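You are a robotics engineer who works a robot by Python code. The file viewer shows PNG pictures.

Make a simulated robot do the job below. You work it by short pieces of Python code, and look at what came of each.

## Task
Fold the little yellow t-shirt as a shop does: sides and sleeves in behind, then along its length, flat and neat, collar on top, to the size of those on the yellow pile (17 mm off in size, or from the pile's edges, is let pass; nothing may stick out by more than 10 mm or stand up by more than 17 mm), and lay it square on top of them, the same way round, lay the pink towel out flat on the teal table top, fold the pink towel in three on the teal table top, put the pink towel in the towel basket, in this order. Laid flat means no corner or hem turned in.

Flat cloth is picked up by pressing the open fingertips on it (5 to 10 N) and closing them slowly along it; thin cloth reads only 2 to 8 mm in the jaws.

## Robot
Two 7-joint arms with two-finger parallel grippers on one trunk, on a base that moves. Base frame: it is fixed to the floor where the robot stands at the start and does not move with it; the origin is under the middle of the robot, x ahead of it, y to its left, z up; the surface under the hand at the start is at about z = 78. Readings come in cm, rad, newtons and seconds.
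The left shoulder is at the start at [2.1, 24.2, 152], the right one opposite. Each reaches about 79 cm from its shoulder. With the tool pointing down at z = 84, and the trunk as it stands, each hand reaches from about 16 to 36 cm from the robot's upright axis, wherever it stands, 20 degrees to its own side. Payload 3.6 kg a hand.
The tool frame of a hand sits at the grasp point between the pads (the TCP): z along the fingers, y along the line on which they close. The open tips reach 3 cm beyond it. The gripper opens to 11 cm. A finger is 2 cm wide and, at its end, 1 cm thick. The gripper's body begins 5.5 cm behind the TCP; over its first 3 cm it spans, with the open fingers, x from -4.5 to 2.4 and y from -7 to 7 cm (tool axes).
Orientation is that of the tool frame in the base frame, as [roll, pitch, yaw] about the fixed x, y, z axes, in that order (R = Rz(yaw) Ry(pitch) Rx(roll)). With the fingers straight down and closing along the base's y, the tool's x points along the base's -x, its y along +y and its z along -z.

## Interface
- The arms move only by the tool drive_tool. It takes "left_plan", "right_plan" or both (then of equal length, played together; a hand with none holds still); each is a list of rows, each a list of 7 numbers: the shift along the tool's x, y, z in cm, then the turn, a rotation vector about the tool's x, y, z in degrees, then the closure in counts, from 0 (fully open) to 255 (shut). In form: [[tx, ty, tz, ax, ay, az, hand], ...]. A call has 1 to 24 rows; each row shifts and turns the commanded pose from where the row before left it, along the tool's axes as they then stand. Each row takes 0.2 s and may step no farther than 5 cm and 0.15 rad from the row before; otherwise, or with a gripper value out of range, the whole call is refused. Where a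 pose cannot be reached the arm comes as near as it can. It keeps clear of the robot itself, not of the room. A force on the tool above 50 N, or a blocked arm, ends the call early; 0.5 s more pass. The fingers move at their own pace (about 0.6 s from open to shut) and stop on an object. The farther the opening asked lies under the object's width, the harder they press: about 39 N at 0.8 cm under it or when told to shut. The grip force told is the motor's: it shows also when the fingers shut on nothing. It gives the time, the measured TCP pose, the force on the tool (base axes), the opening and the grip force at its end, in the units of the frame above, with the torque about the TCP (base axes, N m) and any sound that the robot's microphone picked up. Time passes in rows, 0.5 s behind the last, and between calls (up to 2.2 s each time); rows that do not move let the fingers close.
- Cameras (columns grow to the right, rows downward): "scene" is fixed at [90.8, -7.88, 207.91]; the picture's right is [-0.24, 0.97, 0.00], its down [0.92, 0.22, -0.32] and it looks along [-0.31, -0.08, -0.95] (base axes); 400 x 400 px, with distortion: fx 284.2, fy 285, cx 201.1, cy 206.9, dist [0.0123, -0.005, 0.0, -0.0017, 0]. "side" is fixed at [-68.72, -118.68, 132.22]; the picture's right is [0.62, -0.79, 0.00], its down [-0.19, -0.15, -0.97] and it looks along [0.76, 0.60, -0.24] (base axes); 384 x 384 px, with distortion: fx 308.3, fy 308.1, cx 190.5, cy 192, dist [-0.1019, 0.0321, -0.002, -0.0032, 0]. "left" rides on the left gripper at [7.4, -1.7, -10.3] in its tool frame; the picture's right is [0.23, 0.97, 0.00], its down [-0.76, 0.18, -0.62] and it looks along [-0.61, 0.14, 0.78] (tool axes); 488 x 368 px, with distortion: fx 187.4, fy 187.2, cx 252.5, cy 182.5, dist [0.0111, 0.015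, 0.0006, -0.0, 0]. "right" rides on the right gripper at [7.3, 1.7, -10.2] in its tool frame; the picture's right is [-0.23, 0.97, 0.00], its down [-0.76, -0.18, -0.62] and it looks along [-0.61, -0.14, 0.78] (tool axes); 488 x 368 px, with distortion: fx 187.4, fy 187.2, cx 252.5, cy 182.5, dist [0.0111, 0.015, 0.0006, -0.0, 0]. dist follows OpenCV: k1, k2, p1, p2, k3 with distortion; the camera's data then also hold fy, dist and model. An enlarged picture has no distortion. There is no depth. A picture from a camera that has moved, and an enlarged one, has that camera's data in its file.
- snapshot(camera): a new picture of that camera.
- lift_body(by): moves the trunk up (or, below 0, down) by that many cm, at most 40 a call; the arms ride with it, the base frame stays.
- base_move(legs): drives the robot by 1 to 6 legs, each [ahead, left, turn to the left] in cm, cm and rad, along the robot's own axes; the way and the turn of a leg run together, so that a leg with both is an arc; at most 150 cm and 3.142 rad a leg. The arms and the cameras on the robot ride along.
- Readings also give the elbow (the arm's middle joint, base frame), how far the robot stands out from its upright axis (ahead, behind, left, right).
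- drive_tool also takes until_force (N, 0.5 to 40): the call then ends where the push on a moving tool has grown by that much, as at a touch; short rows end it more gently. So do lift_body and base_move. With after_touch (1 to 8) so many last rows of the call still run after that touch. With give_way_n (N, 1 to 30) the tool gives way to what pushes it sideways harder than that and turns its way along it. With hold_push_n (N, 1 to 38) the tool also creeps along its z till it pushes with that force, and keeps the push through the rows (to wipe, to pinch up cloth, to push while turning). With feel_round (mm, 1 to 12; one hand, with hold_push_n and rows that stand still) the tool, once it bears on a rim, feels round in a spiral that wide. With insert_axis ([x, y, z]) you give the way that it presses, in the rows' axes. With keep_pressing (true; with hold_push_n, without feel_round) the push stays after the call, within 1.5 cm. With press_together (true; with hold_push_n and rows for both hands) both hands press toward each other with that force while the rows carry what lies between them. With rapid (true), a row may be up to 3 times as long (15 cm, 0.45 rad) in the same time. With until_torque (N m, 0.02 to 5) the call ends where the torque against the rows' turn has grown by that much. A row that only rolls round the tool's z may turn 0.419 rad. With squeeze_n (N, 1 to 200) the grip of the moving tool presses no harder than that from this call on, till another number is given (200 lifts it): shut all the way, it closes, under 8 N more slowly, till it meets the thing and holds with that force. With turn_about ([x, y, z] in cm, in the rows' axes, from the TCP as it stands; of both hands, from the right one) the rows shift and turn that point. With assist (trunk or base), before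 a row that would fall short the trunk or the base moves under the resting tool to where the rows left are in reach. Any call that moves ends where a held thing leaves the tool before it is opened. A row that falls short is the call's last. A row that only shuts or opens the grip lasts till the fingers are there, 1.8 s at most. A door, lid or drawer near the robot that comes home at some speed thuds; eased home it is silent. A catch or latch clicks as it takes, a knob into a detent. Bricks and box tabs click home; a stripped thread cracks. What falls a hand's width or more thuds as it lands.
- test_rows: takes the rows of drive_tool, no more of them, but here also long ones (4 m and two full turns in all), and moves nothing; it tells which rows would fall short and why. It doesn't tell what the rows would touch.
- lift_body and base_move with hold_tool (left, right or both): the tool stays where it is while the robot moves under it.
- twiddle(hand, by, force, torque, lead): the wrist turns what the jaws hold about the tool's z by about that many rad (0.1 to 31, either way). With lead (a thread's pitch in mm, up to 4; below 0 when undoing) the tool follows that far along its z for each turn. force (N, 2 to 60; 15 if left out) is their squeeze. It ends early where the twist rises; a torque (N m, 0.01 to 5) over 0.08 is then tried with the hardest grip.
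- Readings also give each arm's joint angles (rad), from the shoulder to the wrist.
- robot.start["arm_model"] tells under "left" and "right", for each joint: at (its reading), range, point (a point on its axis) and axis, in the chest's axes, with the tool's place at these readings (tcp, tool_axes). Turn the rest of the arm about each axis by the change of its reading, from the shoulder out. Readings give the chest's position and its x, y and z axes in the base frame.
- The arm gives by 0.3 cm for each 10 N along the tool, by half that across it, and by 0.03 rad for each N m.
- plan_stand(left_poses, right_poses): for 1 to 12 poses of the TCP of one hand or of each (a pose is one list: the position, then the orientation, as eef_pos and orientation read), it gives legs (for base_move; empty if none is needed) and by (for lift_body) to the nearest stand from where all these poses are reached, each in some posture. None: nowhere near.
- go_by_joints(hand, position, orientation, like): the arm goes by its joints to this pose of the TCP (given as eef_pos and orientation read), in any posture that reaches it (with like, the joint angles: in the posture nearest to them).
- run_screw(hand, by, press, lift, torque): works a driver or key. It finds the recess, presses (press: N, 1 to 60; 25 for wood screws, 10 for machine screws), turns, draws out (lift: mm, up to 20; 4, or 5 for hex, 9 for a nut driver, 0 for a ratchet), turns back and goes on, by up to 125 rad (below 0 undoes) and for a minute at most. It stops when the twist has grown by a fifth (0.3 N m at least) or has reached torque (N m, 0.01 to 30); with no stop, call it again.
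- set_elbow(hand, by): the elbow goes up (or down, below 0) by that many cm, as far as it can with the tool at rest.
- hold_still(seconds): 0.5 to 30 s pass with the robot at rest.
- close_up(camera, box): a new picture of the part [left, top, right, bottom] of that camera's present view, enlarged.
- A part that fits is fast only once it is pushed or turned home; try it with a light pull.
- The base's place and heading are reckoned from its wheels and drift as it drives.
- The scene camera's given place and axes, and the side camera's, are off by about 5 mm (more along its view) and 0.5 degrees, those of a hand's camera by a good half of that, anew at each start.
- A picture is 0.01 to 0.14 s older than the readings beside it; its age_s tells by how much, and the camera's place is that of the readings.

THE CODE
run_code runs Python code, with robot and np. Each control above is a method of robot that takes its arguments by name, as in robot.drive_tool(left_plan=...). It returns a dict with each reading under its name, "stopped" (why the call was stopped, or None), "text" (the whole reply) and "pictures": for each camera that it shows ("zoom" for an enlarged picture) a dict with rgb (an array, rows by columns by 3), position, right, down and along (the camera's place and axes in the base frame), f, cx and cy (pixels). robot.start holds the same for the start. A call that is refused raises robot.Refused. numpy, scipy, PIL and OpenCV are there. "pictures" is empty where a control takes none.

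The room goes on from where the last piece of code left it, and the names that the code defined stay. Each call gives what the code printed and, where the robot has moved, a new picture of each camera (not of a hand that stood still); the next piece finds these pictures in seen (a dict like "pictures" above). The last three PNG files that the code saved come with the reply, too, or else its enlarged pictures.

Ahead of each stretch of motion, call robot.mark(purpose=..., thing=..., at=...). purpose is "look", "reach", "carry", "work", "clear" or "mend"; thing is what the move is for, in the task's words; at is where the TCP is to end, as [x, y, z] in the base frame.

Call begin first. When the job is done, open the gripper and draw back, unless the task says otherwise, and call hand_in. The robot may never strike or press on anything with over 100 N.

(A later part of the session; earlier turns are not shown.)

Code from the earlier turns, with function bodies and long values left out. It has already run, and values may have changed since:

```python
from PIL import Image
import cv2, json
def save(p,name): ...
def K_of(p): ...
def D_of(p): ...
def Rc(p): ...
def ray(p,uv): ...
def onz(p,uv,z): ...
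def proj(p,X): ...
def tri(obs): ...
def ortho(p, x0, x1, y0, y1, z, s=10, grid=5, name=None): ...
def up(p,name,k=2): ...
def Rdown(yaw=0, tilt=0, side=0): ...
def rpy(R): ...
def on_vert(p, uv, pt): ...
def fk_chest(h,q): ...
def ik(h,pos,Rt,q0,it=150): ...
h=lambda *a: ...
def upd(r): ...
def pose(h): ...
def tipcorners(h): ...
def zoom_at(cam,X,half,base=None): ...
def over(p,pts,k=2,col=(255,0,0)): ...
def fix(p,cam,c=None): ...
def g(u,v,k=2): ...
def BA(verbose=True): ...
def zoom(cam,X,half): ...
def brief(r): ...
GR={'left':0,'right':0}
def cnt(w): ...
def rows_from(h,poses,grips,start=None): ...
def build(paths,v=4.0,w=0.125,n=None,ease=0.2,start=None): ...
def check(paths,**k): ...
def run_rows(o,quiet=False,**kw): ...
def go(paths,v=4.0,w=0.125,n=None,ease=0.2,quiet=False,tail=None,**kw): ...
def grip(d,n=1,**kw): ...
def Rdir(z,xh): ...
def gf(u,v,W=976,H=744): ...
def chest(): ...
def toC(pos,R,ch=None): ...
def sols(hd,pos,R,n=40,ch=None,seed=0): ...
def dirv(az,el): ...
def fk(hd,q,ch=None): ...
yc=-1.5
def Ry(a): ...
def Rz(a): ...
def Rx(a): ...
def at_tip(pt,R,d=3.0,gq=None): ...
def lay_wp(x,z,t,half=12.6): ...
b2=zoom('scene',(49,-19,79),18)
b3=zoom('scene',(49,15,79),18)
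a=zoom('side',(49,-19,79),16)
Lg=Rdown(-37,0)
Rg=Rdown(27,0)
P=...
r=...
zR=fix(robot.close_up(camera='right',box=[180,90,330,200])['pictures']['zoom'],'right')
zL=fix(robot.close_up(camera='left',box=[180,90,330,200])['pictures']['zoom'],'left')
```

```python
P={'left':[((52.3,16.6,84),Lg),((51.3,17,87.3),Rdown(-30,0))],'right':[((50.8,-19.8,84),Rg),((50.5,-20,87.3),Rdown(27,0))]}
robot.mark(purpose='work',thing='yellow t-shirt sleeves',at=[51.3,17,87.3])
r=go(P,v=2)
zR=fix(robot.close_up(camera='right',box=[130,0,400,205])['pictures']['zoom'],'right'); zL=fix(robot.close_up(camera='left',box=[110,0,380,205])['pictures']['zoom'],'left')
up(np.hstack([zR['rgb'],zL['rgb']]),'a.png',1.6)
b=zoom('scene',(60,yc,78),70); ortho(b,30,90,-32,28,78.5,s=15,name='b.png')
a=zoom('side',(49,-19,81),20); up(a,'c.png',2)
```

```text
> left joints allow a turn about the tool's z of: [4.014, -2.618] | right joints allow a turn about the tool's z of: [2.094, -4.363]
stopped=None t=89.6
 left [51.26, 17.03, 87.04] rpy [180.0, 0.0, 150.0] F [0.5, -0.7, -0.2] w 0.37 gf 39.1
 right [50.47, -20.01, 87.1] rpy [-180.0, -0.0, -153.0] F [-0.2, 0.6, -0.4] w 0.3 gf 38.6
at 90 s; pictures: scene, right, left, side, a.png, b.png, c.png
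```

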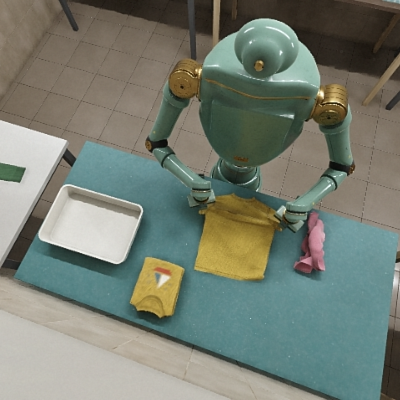

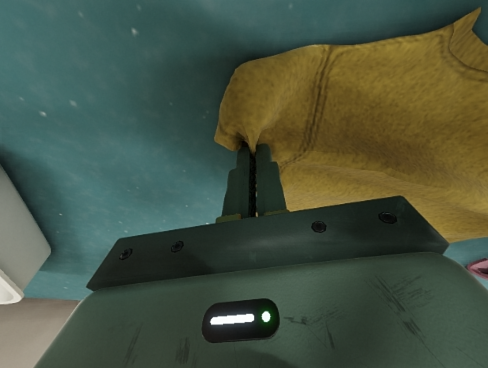

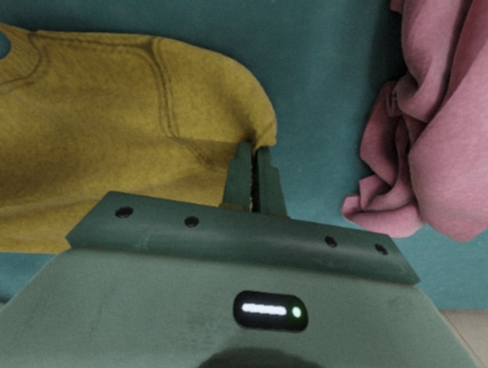

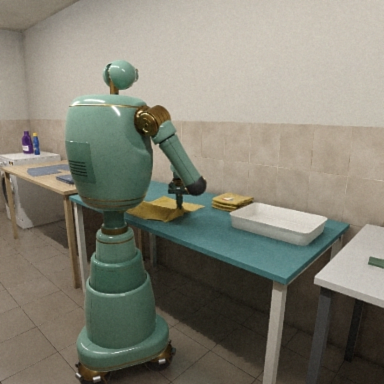

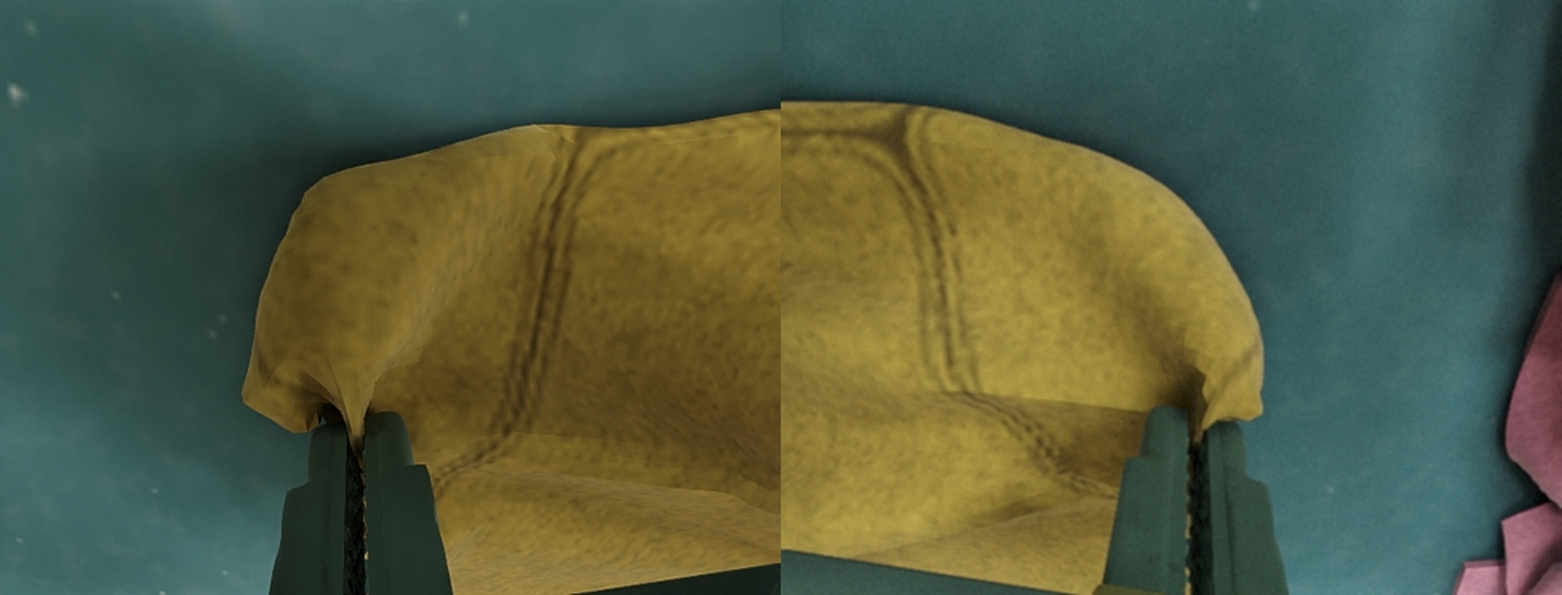

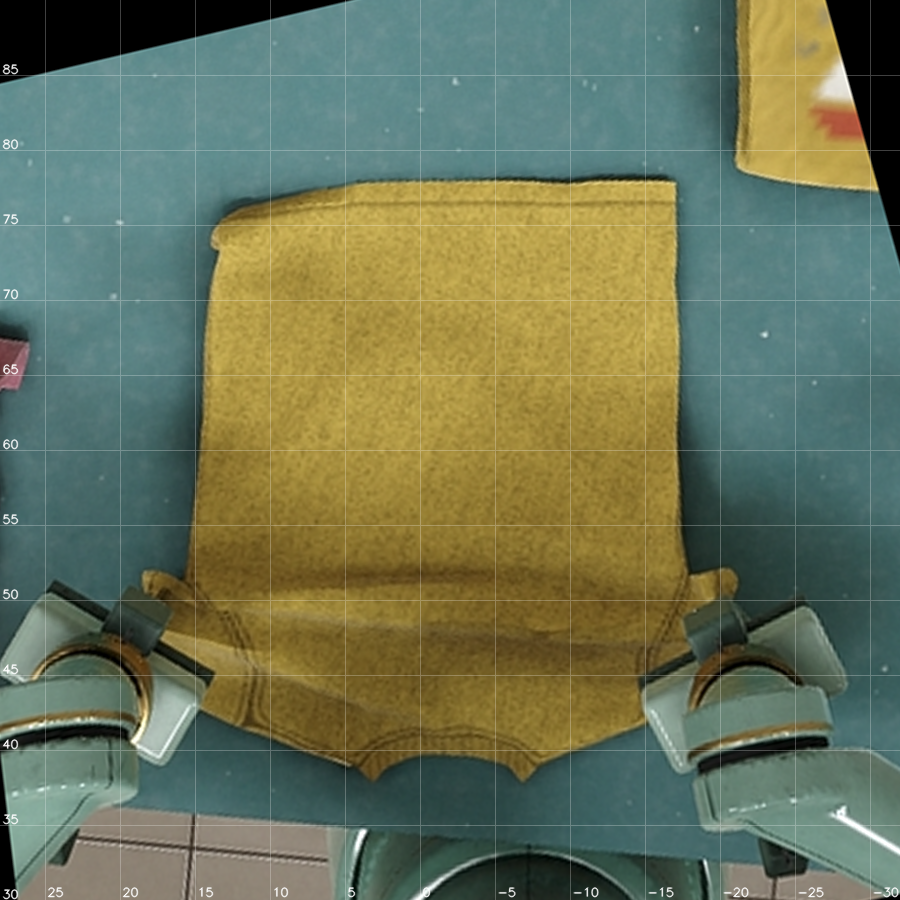

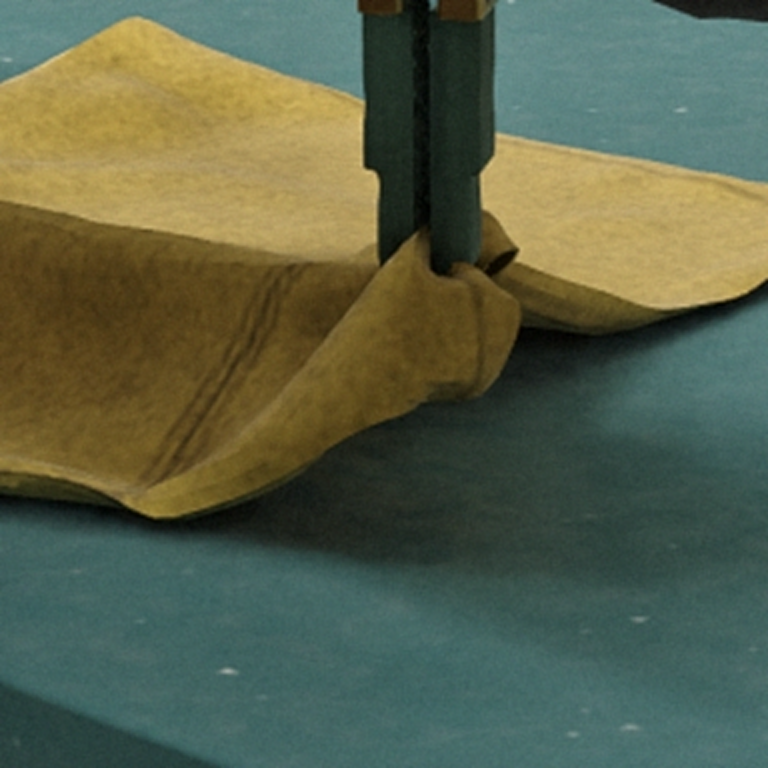

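```python
a=zoom('side',(49,-20,82),10); up(a,'c.png',2)
zR=fix(robot.close_up(camera='right',box=[195,45,345,160])['pictures']['zoom'],'right'); zL=fix(robot.close_up(camera='left',box=[150,35,310,160])['pictures']['zoom'],'left')
def bright(im,gm=0.6): return (255*(im/255.)**gm).astype(np.uint8)
up(bright(np.hstack([zR['rgb'],zL['rgb']])),'a.png',1.7)
b2=zoom('scene',(50,-19,83),14); b3=zoom('scene',(51,16,83),14)
up(bright(np.hstack([b2['rgb'],b3['rgb']])),'b.png',2)
```

```text
at 90 s; pictures: c.png, a.png, b.png
```

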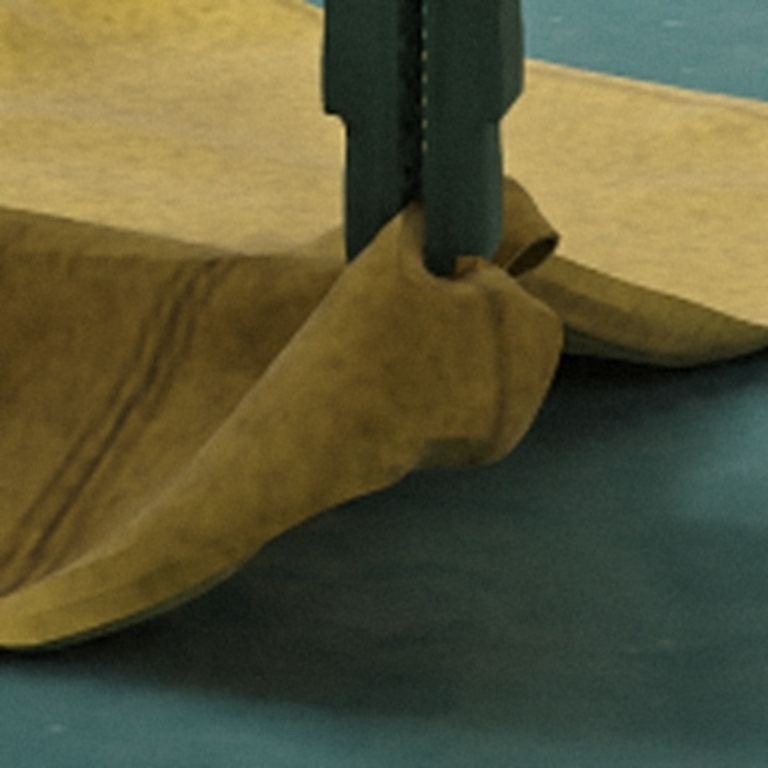

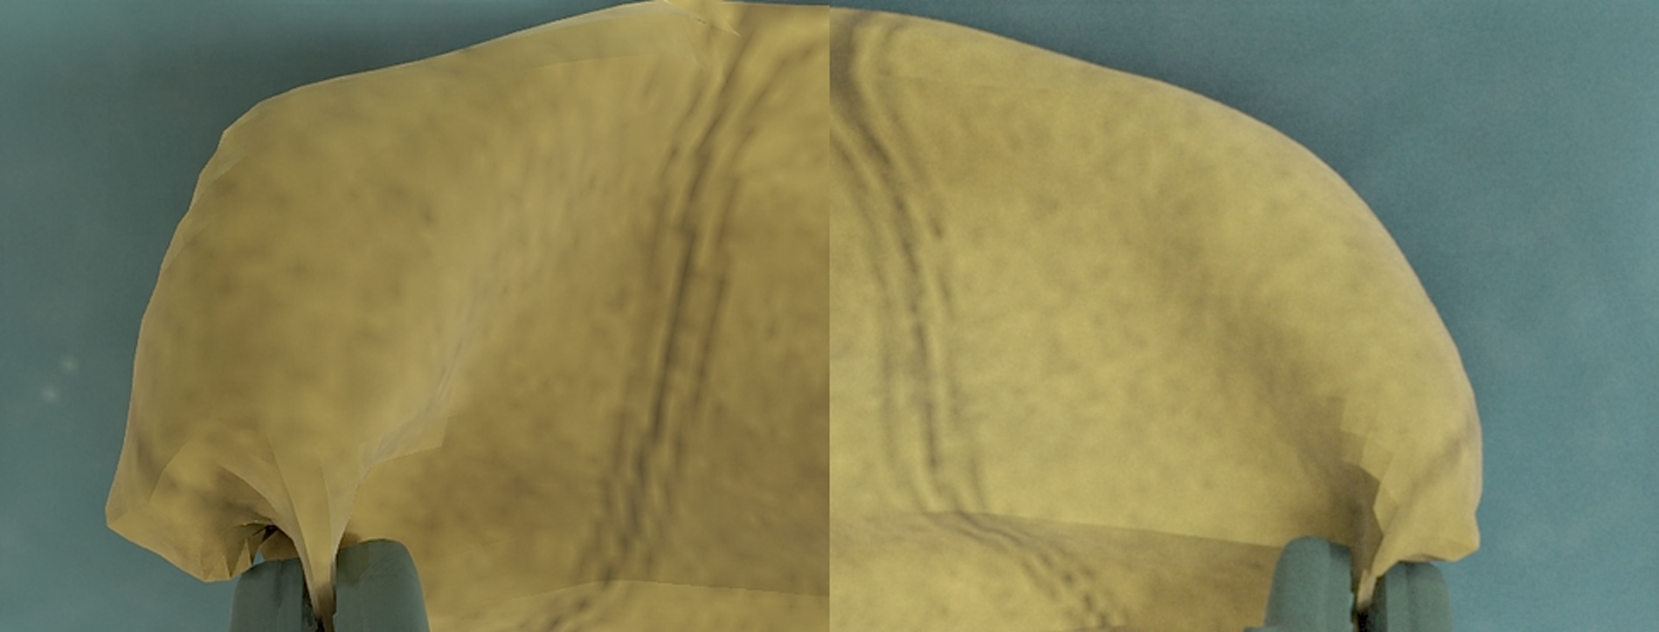

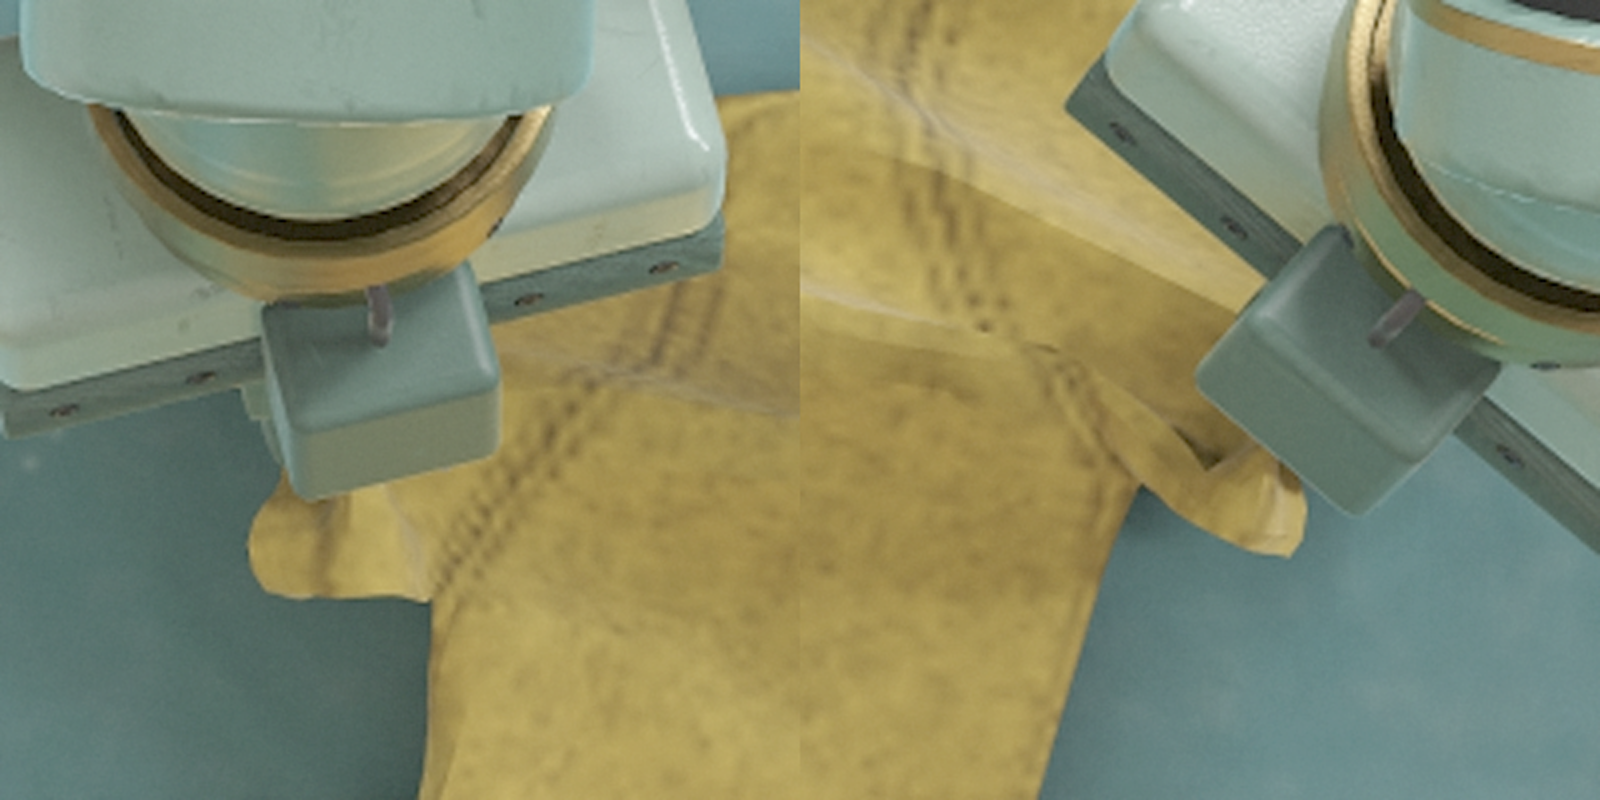

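```python
P={'left':[((50.8,16.9,84.5),Rdown(-30,0)),((50.6,16.8,81.9),Rdown(-30,0))],'right':[((49.6,-19.9,84.5),Rg),((49.0,-19.9,81.8),Rg)]}
robot.mark(purpose='work',thing='yellow t-shirt sleeves',at=[50.6,16.8,81.9])
r=go(P,v=2)
b=zoom('scene',(60,yc,78),70); ortho(b,30,90,-32,28,78.5,s=15,name='b.png')
a=zoom('side',(49,-10,81),30); up(a,'c.png',2)
```

```text
> left joints allow a turn about the tool's z of: [3.84, -2.443] | right joints allow a turn about the tool's z of: [2.269, -4.363]
stopped=None t=91.1
 left [50.6, 16.8, 81.95] rpy [180.0, -0.0, 150.0] F [0.0, 0.0, 0.3] w 0.37 gf 39.1
 right [49.04, -19.87, 81.71] rpy [-180.0, -0.0, -153.0] F [-0.1, -0.1, 0.5] w 0.3 gf 39.4
at 91 s; pictures: scene, right, left, side, b.png, c.png
```

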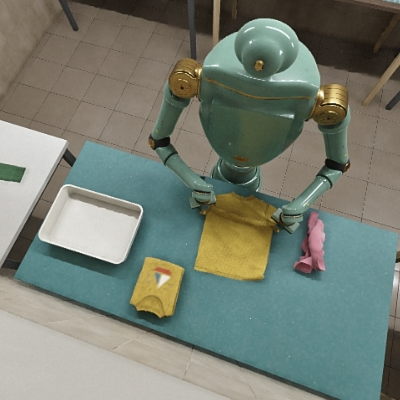

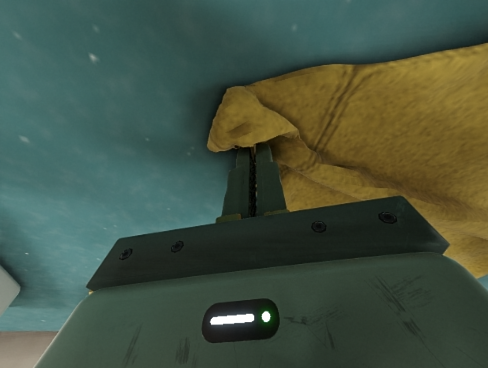

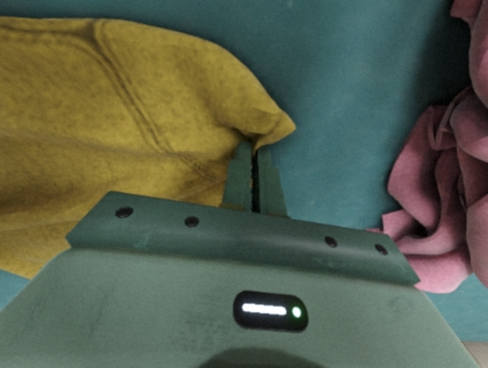

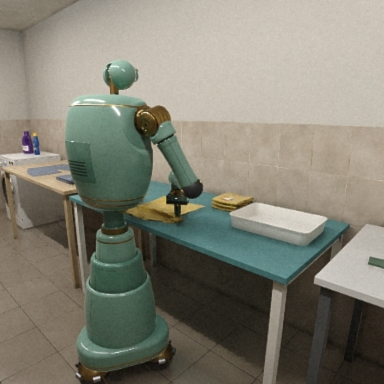

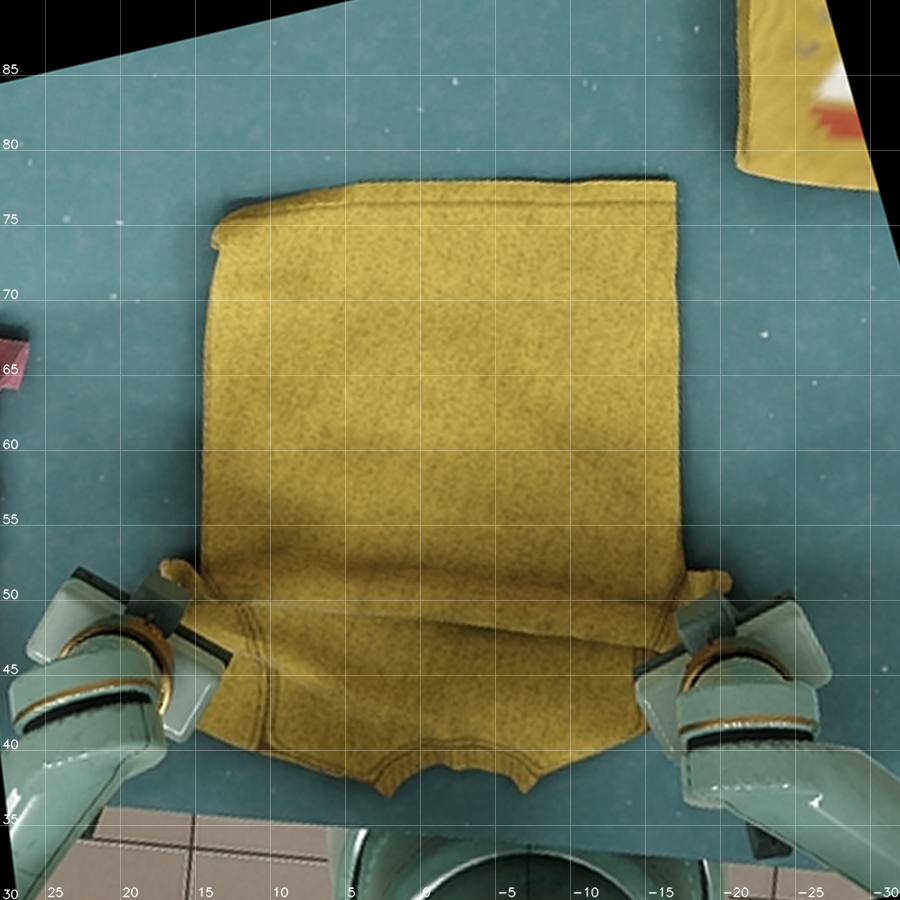

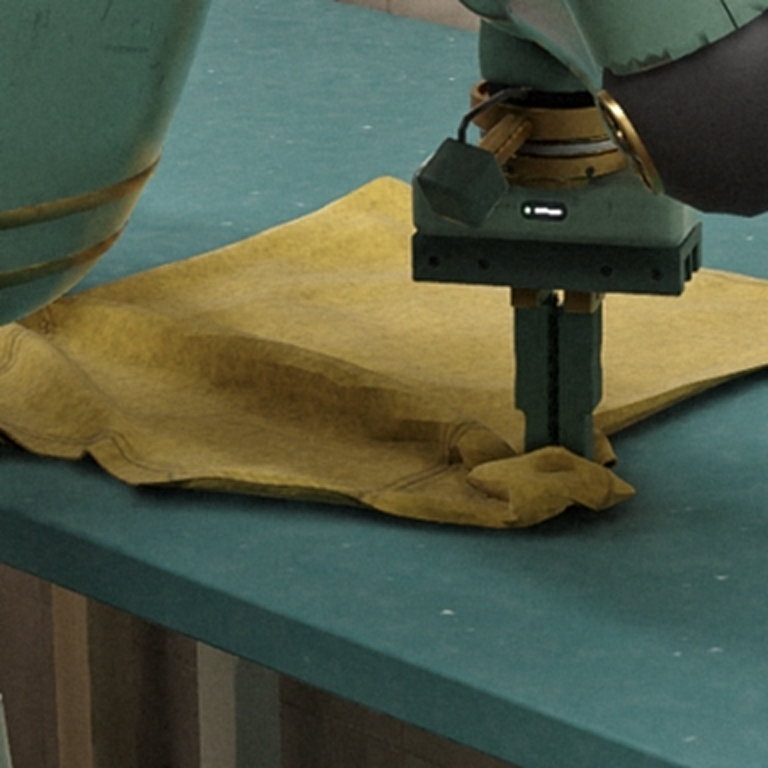

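```python
def release(paths,w0=2.5,n0=2,v=3.0,w=0.125,**kw):
    o2=build(paths,v=v,w=w); o={}
    for k in paths:
        gend=o2[k][-1][6] if o2[k][-1][6]!=GR[k] else cnt(w0)
        c0=cnt(w0[k] if isinstance(w0,dict) else w0)
        for i,row in enumerate(o2[k]): row[6]=int(np.interp(i,[0,len(o2[k])//2,len(o2[k])-1],[c0,c0,gend]))
        o[k]=[[0,0,0,0,0,0,c0]]*n0+o2[k]
    t=robot.test_rows(**{k+'_plan':v_[:24] for k,v_ in o.items()})['text']
    if 'short' in t: print(t); return None
    return run_rows(o,**kw)
robot.mark(purpose='clear',thing='yellow t-shirt sleeves',at=[45,21,90])
r=release({'left':[((50.4,17,86),Rdown(-33,0)),((46,21,90),Rdown(-65,0),cnt(3.5))],'right':[((49,-20,86),Rdown(30,0)),((45,-24,90),Rdown(65,0),cnt(3.5))]},w0=2.4)
b=zoom('scene',(48,yc,78),56); up(bright(cv2.imread('b.png')[:,:,::-1]),'x.png',1) if 0 else None
ortho(b,30,62,-28,26,78.5,s=24,name='b.png')
zR=zoom('right',(46,-19,79),85); zL=zoom('left',(46,16,79),85)
up(bright(np.hstack([zR['rgb'],zL['rgb']])),'a.png',1.7)
a=zoom('side',(46,-16,80),20); up(a,'c.png',2)
```

```text
> left joints allow a turn about the tool's z of: [3.316, -2.793] | right joints allow a turn about the tool's z of: [2.618, -3.84]
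stopped=None t=93.8
 left [45.99, 21.0, 89.98] rpy [-180.0, 0.0, 115.0] F [-0.1, -0.2, -0.1] w 3.47 gf 0.1
 right [44.98, -24.01, 90.01] rpy [180.0, 0.0, -115.0] F [0.4, 0.7, 0.5] w 3.5 gf 0.1
at 94 s; pictures: scene, right, left, side, b.png, a.png, c.png
```

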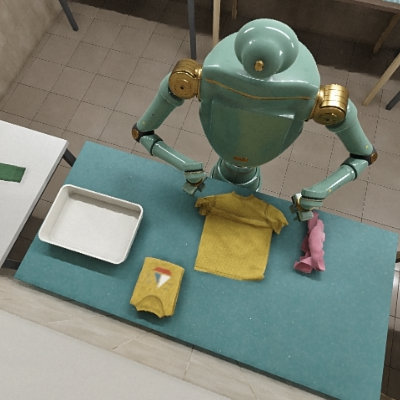

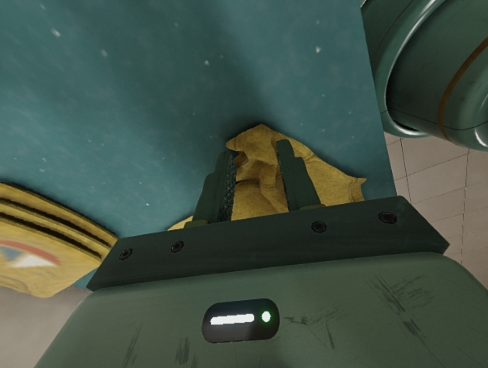

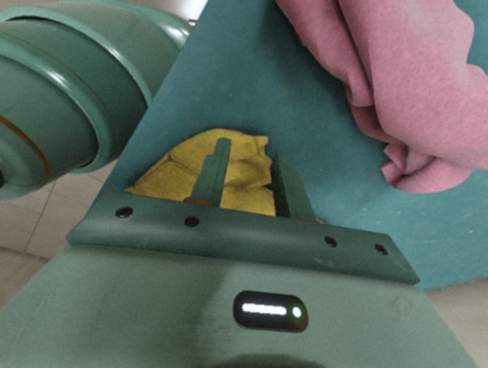

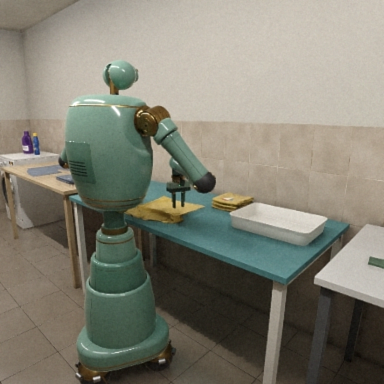

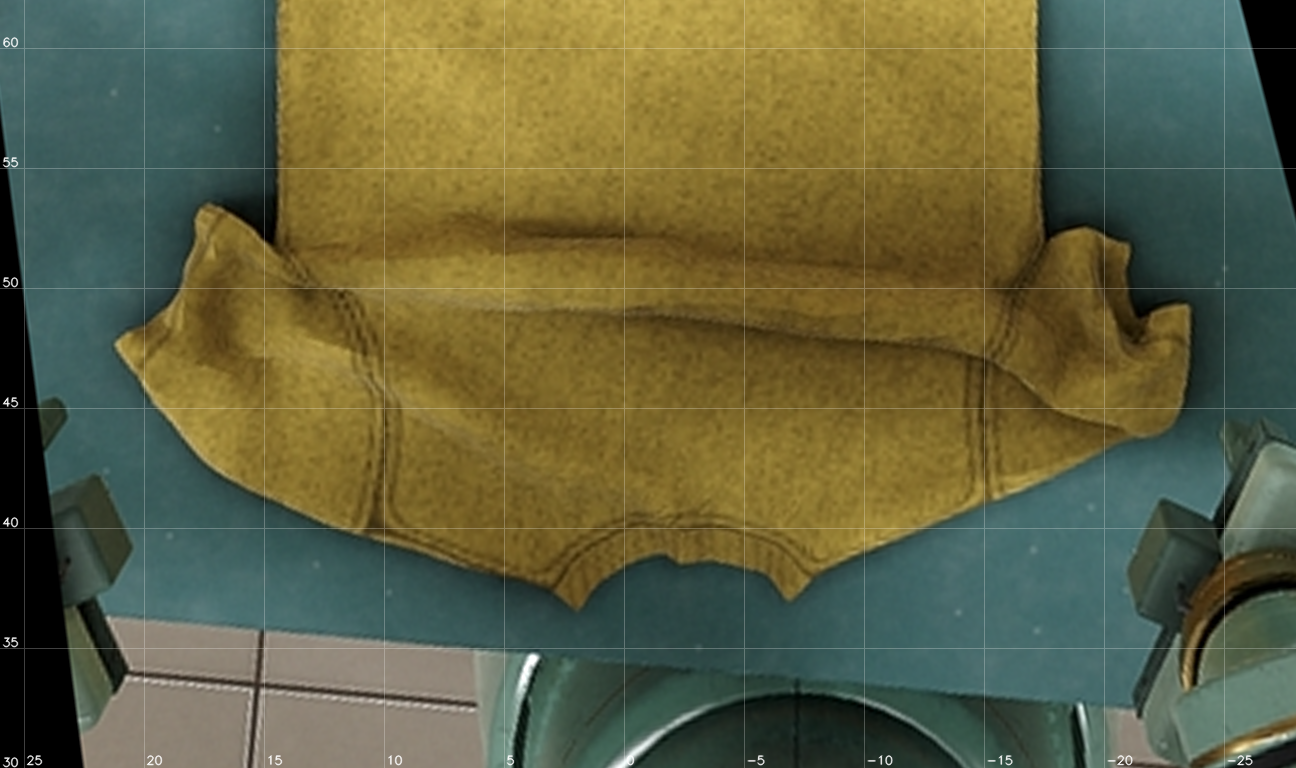

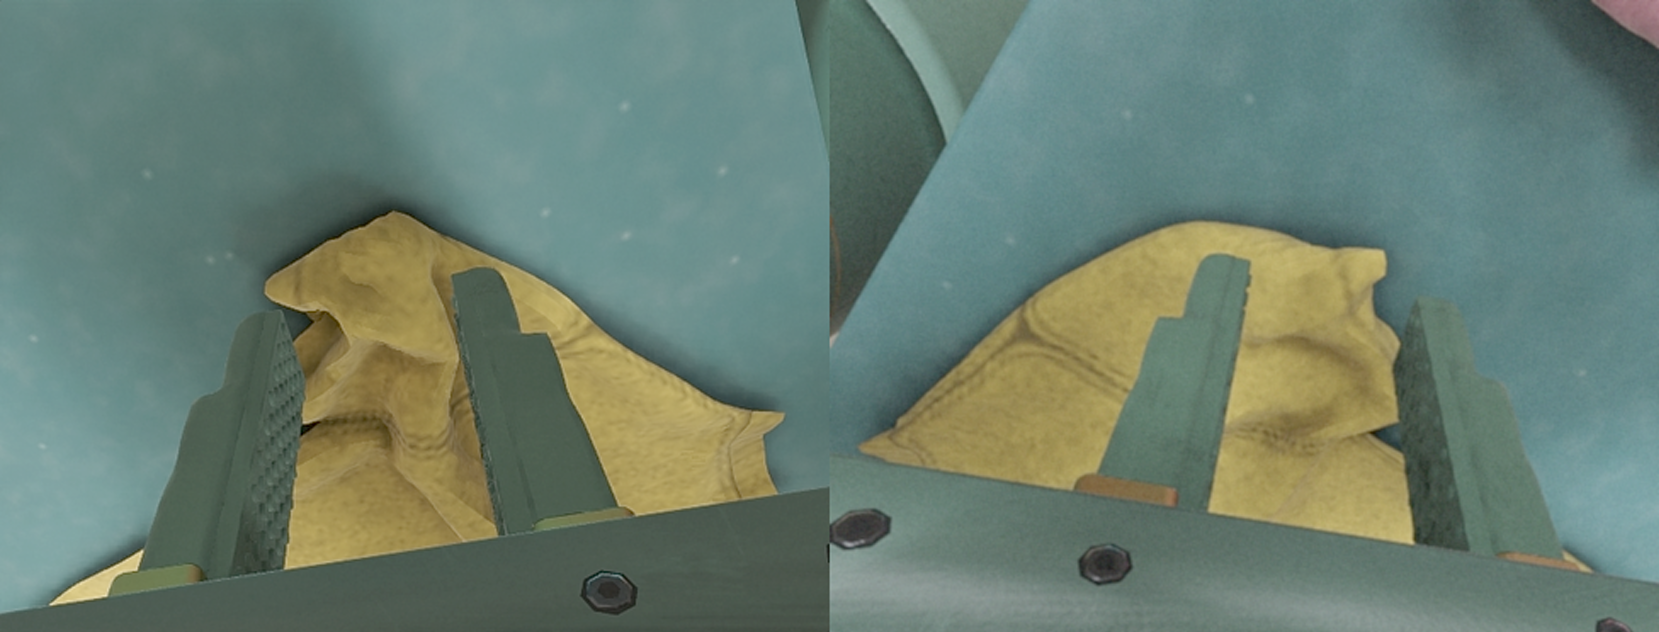

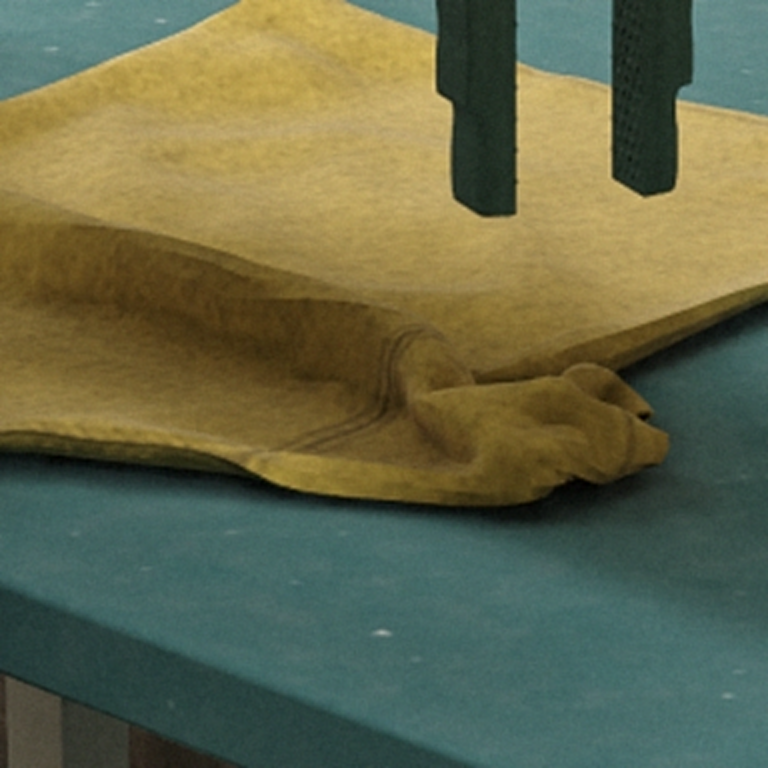

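```python
Lg=Rdown(-65,0); Rg=Rdown(65,0)
P={'left':[((41.6,11,85),Lg,255),((41.1,10.5,81.6),Lg)],'right':[((42.8,-15.3,85),Rg,255),((42.6,-14.8,81.6),Rg)]}
t=check({'left':P['left']+[((38.5,11.4,81.2),Lg)],'right':P['right']+[((38.5,-14.7,81.2),Rg)]})
def shift_rows(hd,dv,n,c=None):
    R=pose(hd)[1]; d=R.T@np.array(dv,float)/n
    return [[float(d[0]),float(d[1]),float(d[2]),0,0,0,GR[hd] if c is None else c] for i in range(n)]
def still(hd,n,c=None): return [[0,0,0,0,0,0,GR[hd] if c is None else c] for i in range(n)]
if 'short' not in t:
    robot.mark(purpose='mend',thing='yellow t-shirt',at=[38.5,11.4,81.2])
    r=go(P,v=3)
    r=run_rows({'left':still('left',3)+shift_rows('left',(-2.6,0.9,0),6),'right':still('right',3)+shift_rows('right',(-4.1,0.1,0),6)},hold_push_n=3)
    b=zoom('scene',(58,yc,78),68); ortho(b,30,84,-28,26,78.5,s=17,name='b.png')
    a=zoom('side',(52,-10,80),32); up(a,'c.png',2)
```

```text
7 rows: every row is in reach
  > left joints allow a turn about the tool's z of: [3.84, -2.094] | right joints allow a turn about the tool's z of: [2.443, -4.014]
stopped=None t=95.6
 left [41.08, 10.42, 81.53] rpy [-180.0, 0.0, 115.0] F [0.3, -0.1, -0.2] w 0.0 gf 27.7
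 right [42.65, -14.77, 81.58] rpy [-180.0, 0.0, -115.0] F [-0.1, 0.0, 0.0] w 0.0 gf 28.5
  > left joints allow a turn about the tool's z of: [3.84, -2.269] | right joints allow a turn about the tool's z of: [2.443, -4.538]
stopped=None t=97.9
 left [38.53, 11.31, 81.35] rpy [-180.0, 0.0, 115.0] F [1.0, -0.4, 3.6] w 0.0 gf 27.6
 right [38.57, -14.7, 81.18] rpy [-180.0, 0.0, -115.0] F [0.7, 0.2, 3.3] w 0.0 gf 28.4
at 98 s; pictures: scene, right, left, side, b.png, c.png
```

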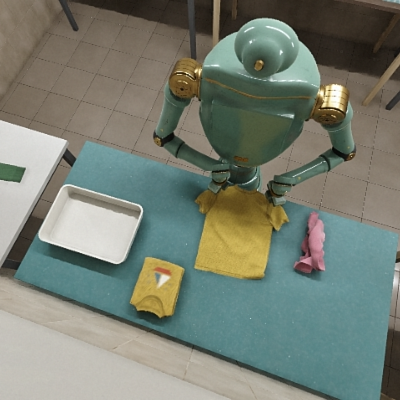

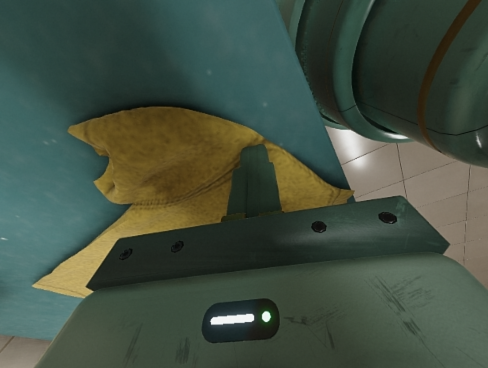

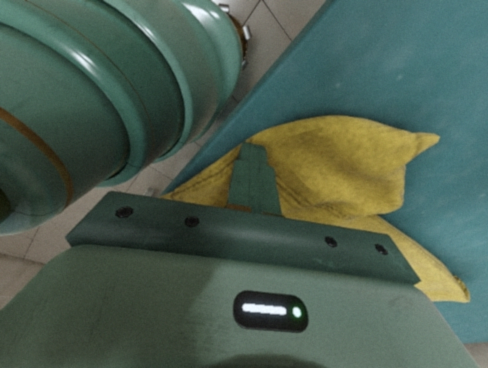

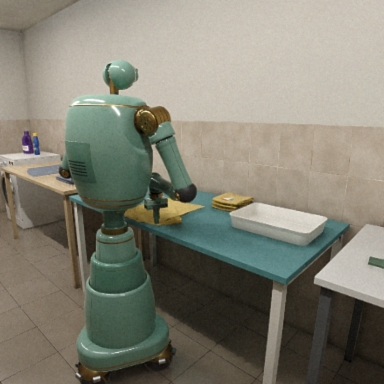

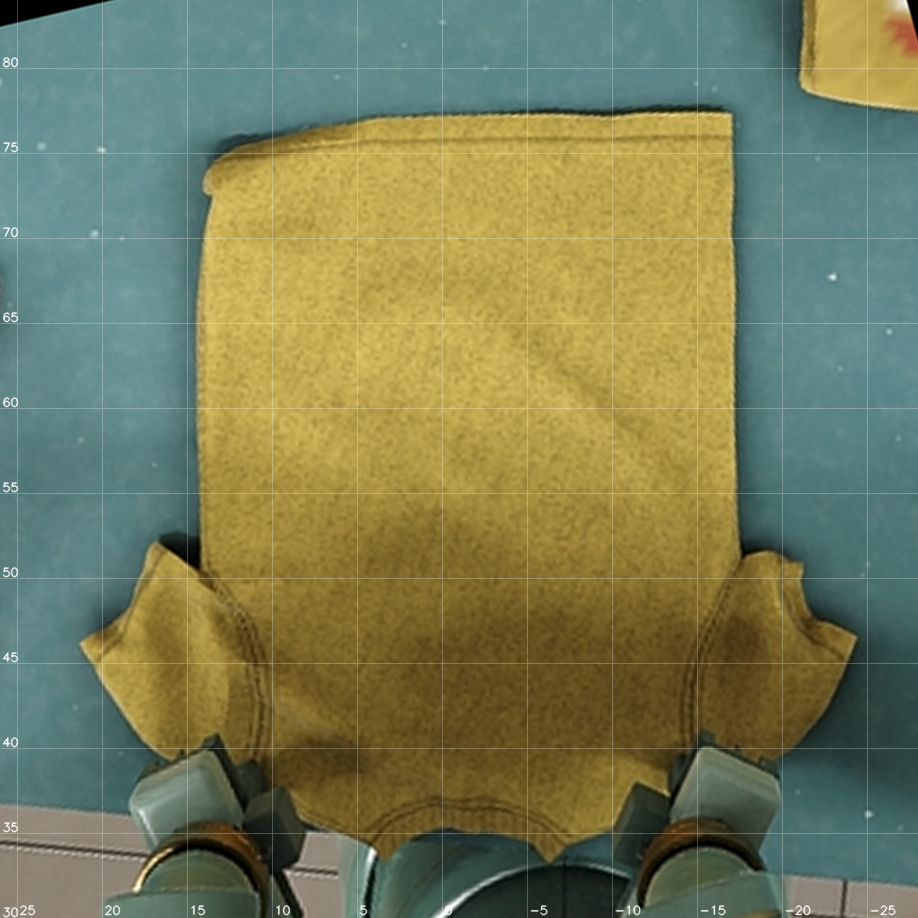

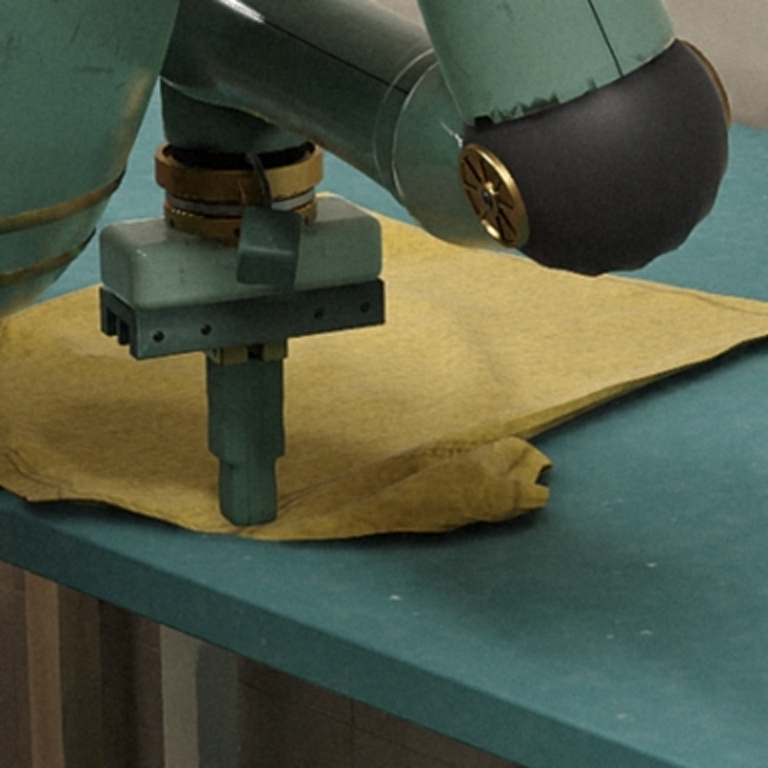

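```python
zpile=zoom('scene',(88,-29,83),36)
ortho(zpile,74,104,-44,-14,83,s=32,grid=2,name='a.png')
zps=zoom('side',(86,-30,81),26); up(zps,'b.png',2)
sl=zoom('scene',(47,0,78),54); ortho(sl,34,56,-28,26,78.5,s=28,grid=2,name='c.png')
```

```text
at 98 s; pictures: a.png, b.png, c.png
```

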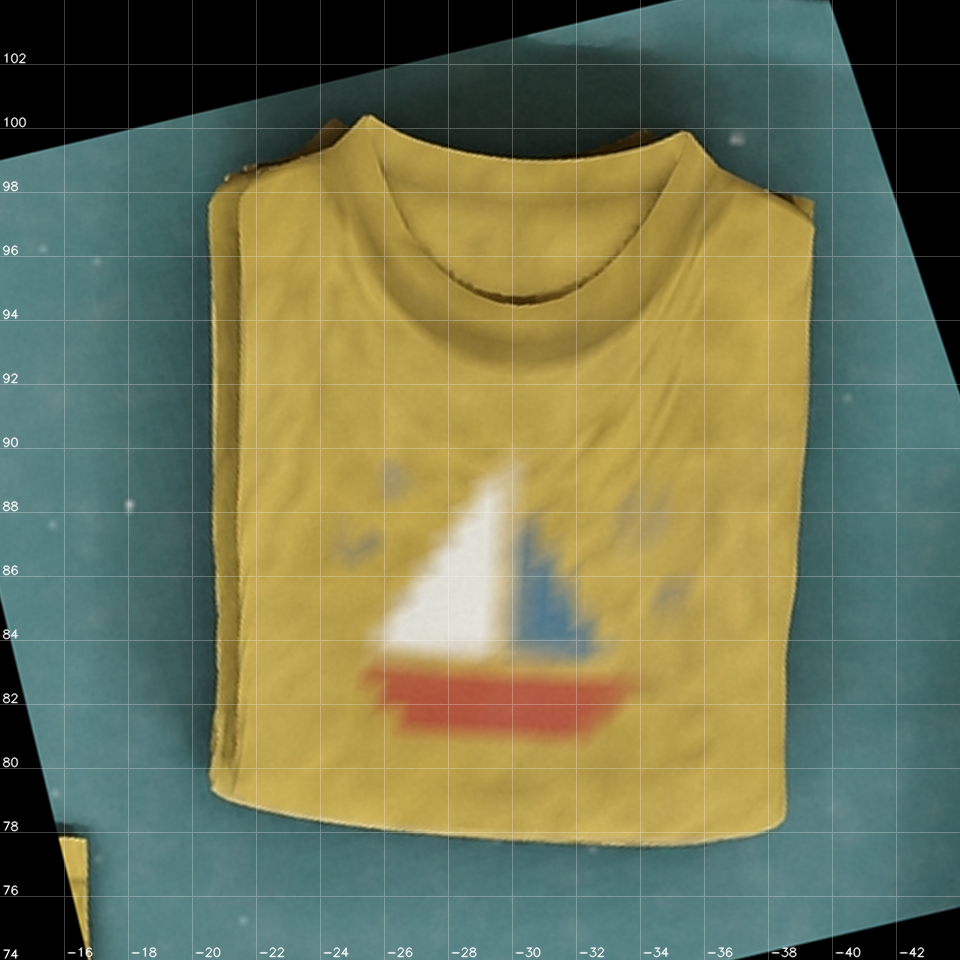

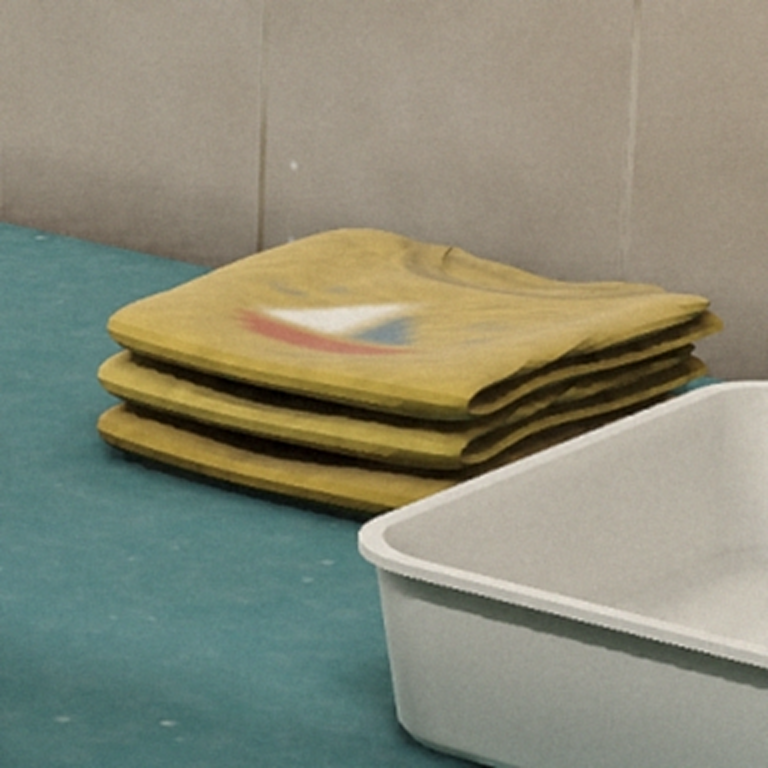

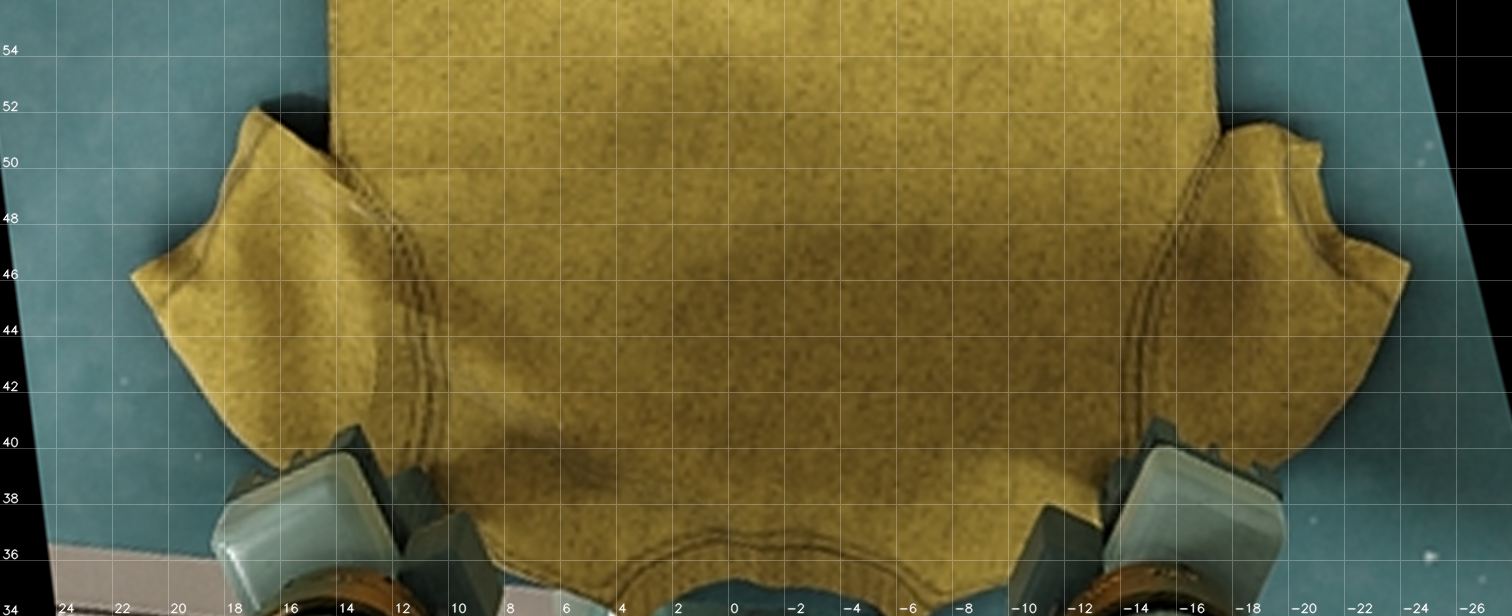

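```python
R0=Rdown(0,0)
Pp={'left':[((39,12.2,84),Rdown(-55,0),255),((44,17.5,85.5),Rdown(-15,0),cnt(2.8)),((45.2,18.6,81.9),R0)],
    'right':[((39,-15.5,84),Rdown(55,0),255),((44.3,-20.6,85.5),Rdown(15,0),cnt(2.8)),((45.6,-21.7,81.9),R0)]}
check(Pp,v=3)
arcL=[((45.2,17,85),R0),((45.2,12.5,88.3),R0),((45.2,6,89.3),Rdown(0,0,4)),((45.2,0.3,86),Rdown(0,0,8)),((45.2,-2.8,82.4),Rdown(0,0,10))]
check({'left':Pp['left']+arcL})
arcR=[((45.6,-20,85),R0),((45.6,-15.5,88.3),R0),((45.6,-9,89.3),Rdown(0,0,-4)),((45.6,-3.3,86),Rdown(0,0,-8)),((45.6,-0.2,82.8),Rdown(0,0,-10))]
check({'right':Pp['right']+arcR})
print(Rdown(0,0,10)[:,2])
```

```text
12 rows: every row is in reach
20 rows: every row is in reach
20 rows: every row is in reach
[ 0.          0.17364818 -0.98480775]
at 98 s; pictures: scene, side
```

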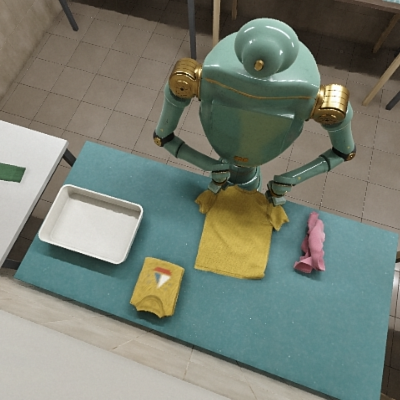

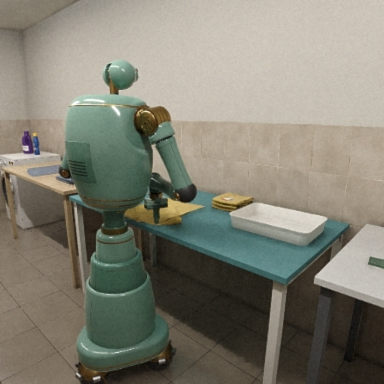

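```python
def pinch(hands,w,push=6,nclose=6,npre=4):
    o={k:still(k,npre,cnt(w))+[[0,0,0,0,0,0,int(c)] for c in np.linspace(cnt(w),255,nclose+1)[1:]] for k in hands}
    return run_rows(o,hold_push_n=push)
def handviews(hands=('right','left'),box=(170,70,340,200),name='a.png',k=1.6):
    Z={hd:fix(robot.close_up(camera=hd,box=list(box))['pictures']['zoom'],hd) for hd in hands}
    up(bright(np.hstack([Z[hd]['rgb'] for hd in hands]),0.75),name,k); return Z
Pp={'left':[((38.6,11.5,83.5),Rdown(-62,0),255),((44,17.5,85.5),Rdown(-15,0),cnt(2.8)),((45.2,18.6,81.9),R0)],
    'right':[((38.6,-14.9,83.5),Rdown(62,0),255),((44.3,-20.6,85.5),Rdown(15,0),cnt(2.8)),((45.6,-21.7,81.9),R0)]}
robot.mark(purpose='reach',thing='yellow t-shirt sleeves',at=[45.2,18.6,81.3])
r=go(Pp,v=3)
r=pinch(('left','right'),2.8)
Z=handviews()
```

```text
> left joints allow a turn about the tool's z of: [4.538, -1.745] | right joints allow a turn about the tool's z of: [1.92, -4.887]
stopped=None t=100.7
 left [45.21, 18.64, 81.84] rpy [180.0, -0.0, -180.0] F [-0.3, -0.3, 0.2] w 2.8 gf 0.1
 right [45.59, -21.74, 81.77] rpy [-180.0, -0.0, 180.0] F [-0.2, -0.1, 0.0] w 2.8 gf 0.0
  > left joints allow a turn about the tool's z of: [4.538, -1.745] | right joints allow a turn about the tool's z of: [1.92, -4.887]
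stopped=None t=104.1
 left [45.16, 18.57, 81.42] rpy [180.0, 0.0, -180.0] F [-0.5, 0.1, 6.6] w 0.26 gf 39.1
 right [45.61, -21.71, 81.31] rpy [180.0, -0.0, -180.0] F [-0.4, 0.0, 6.5] w 0.19 gf 39.6
at 104 s; pictures: scene, right, left, side, a.png
```

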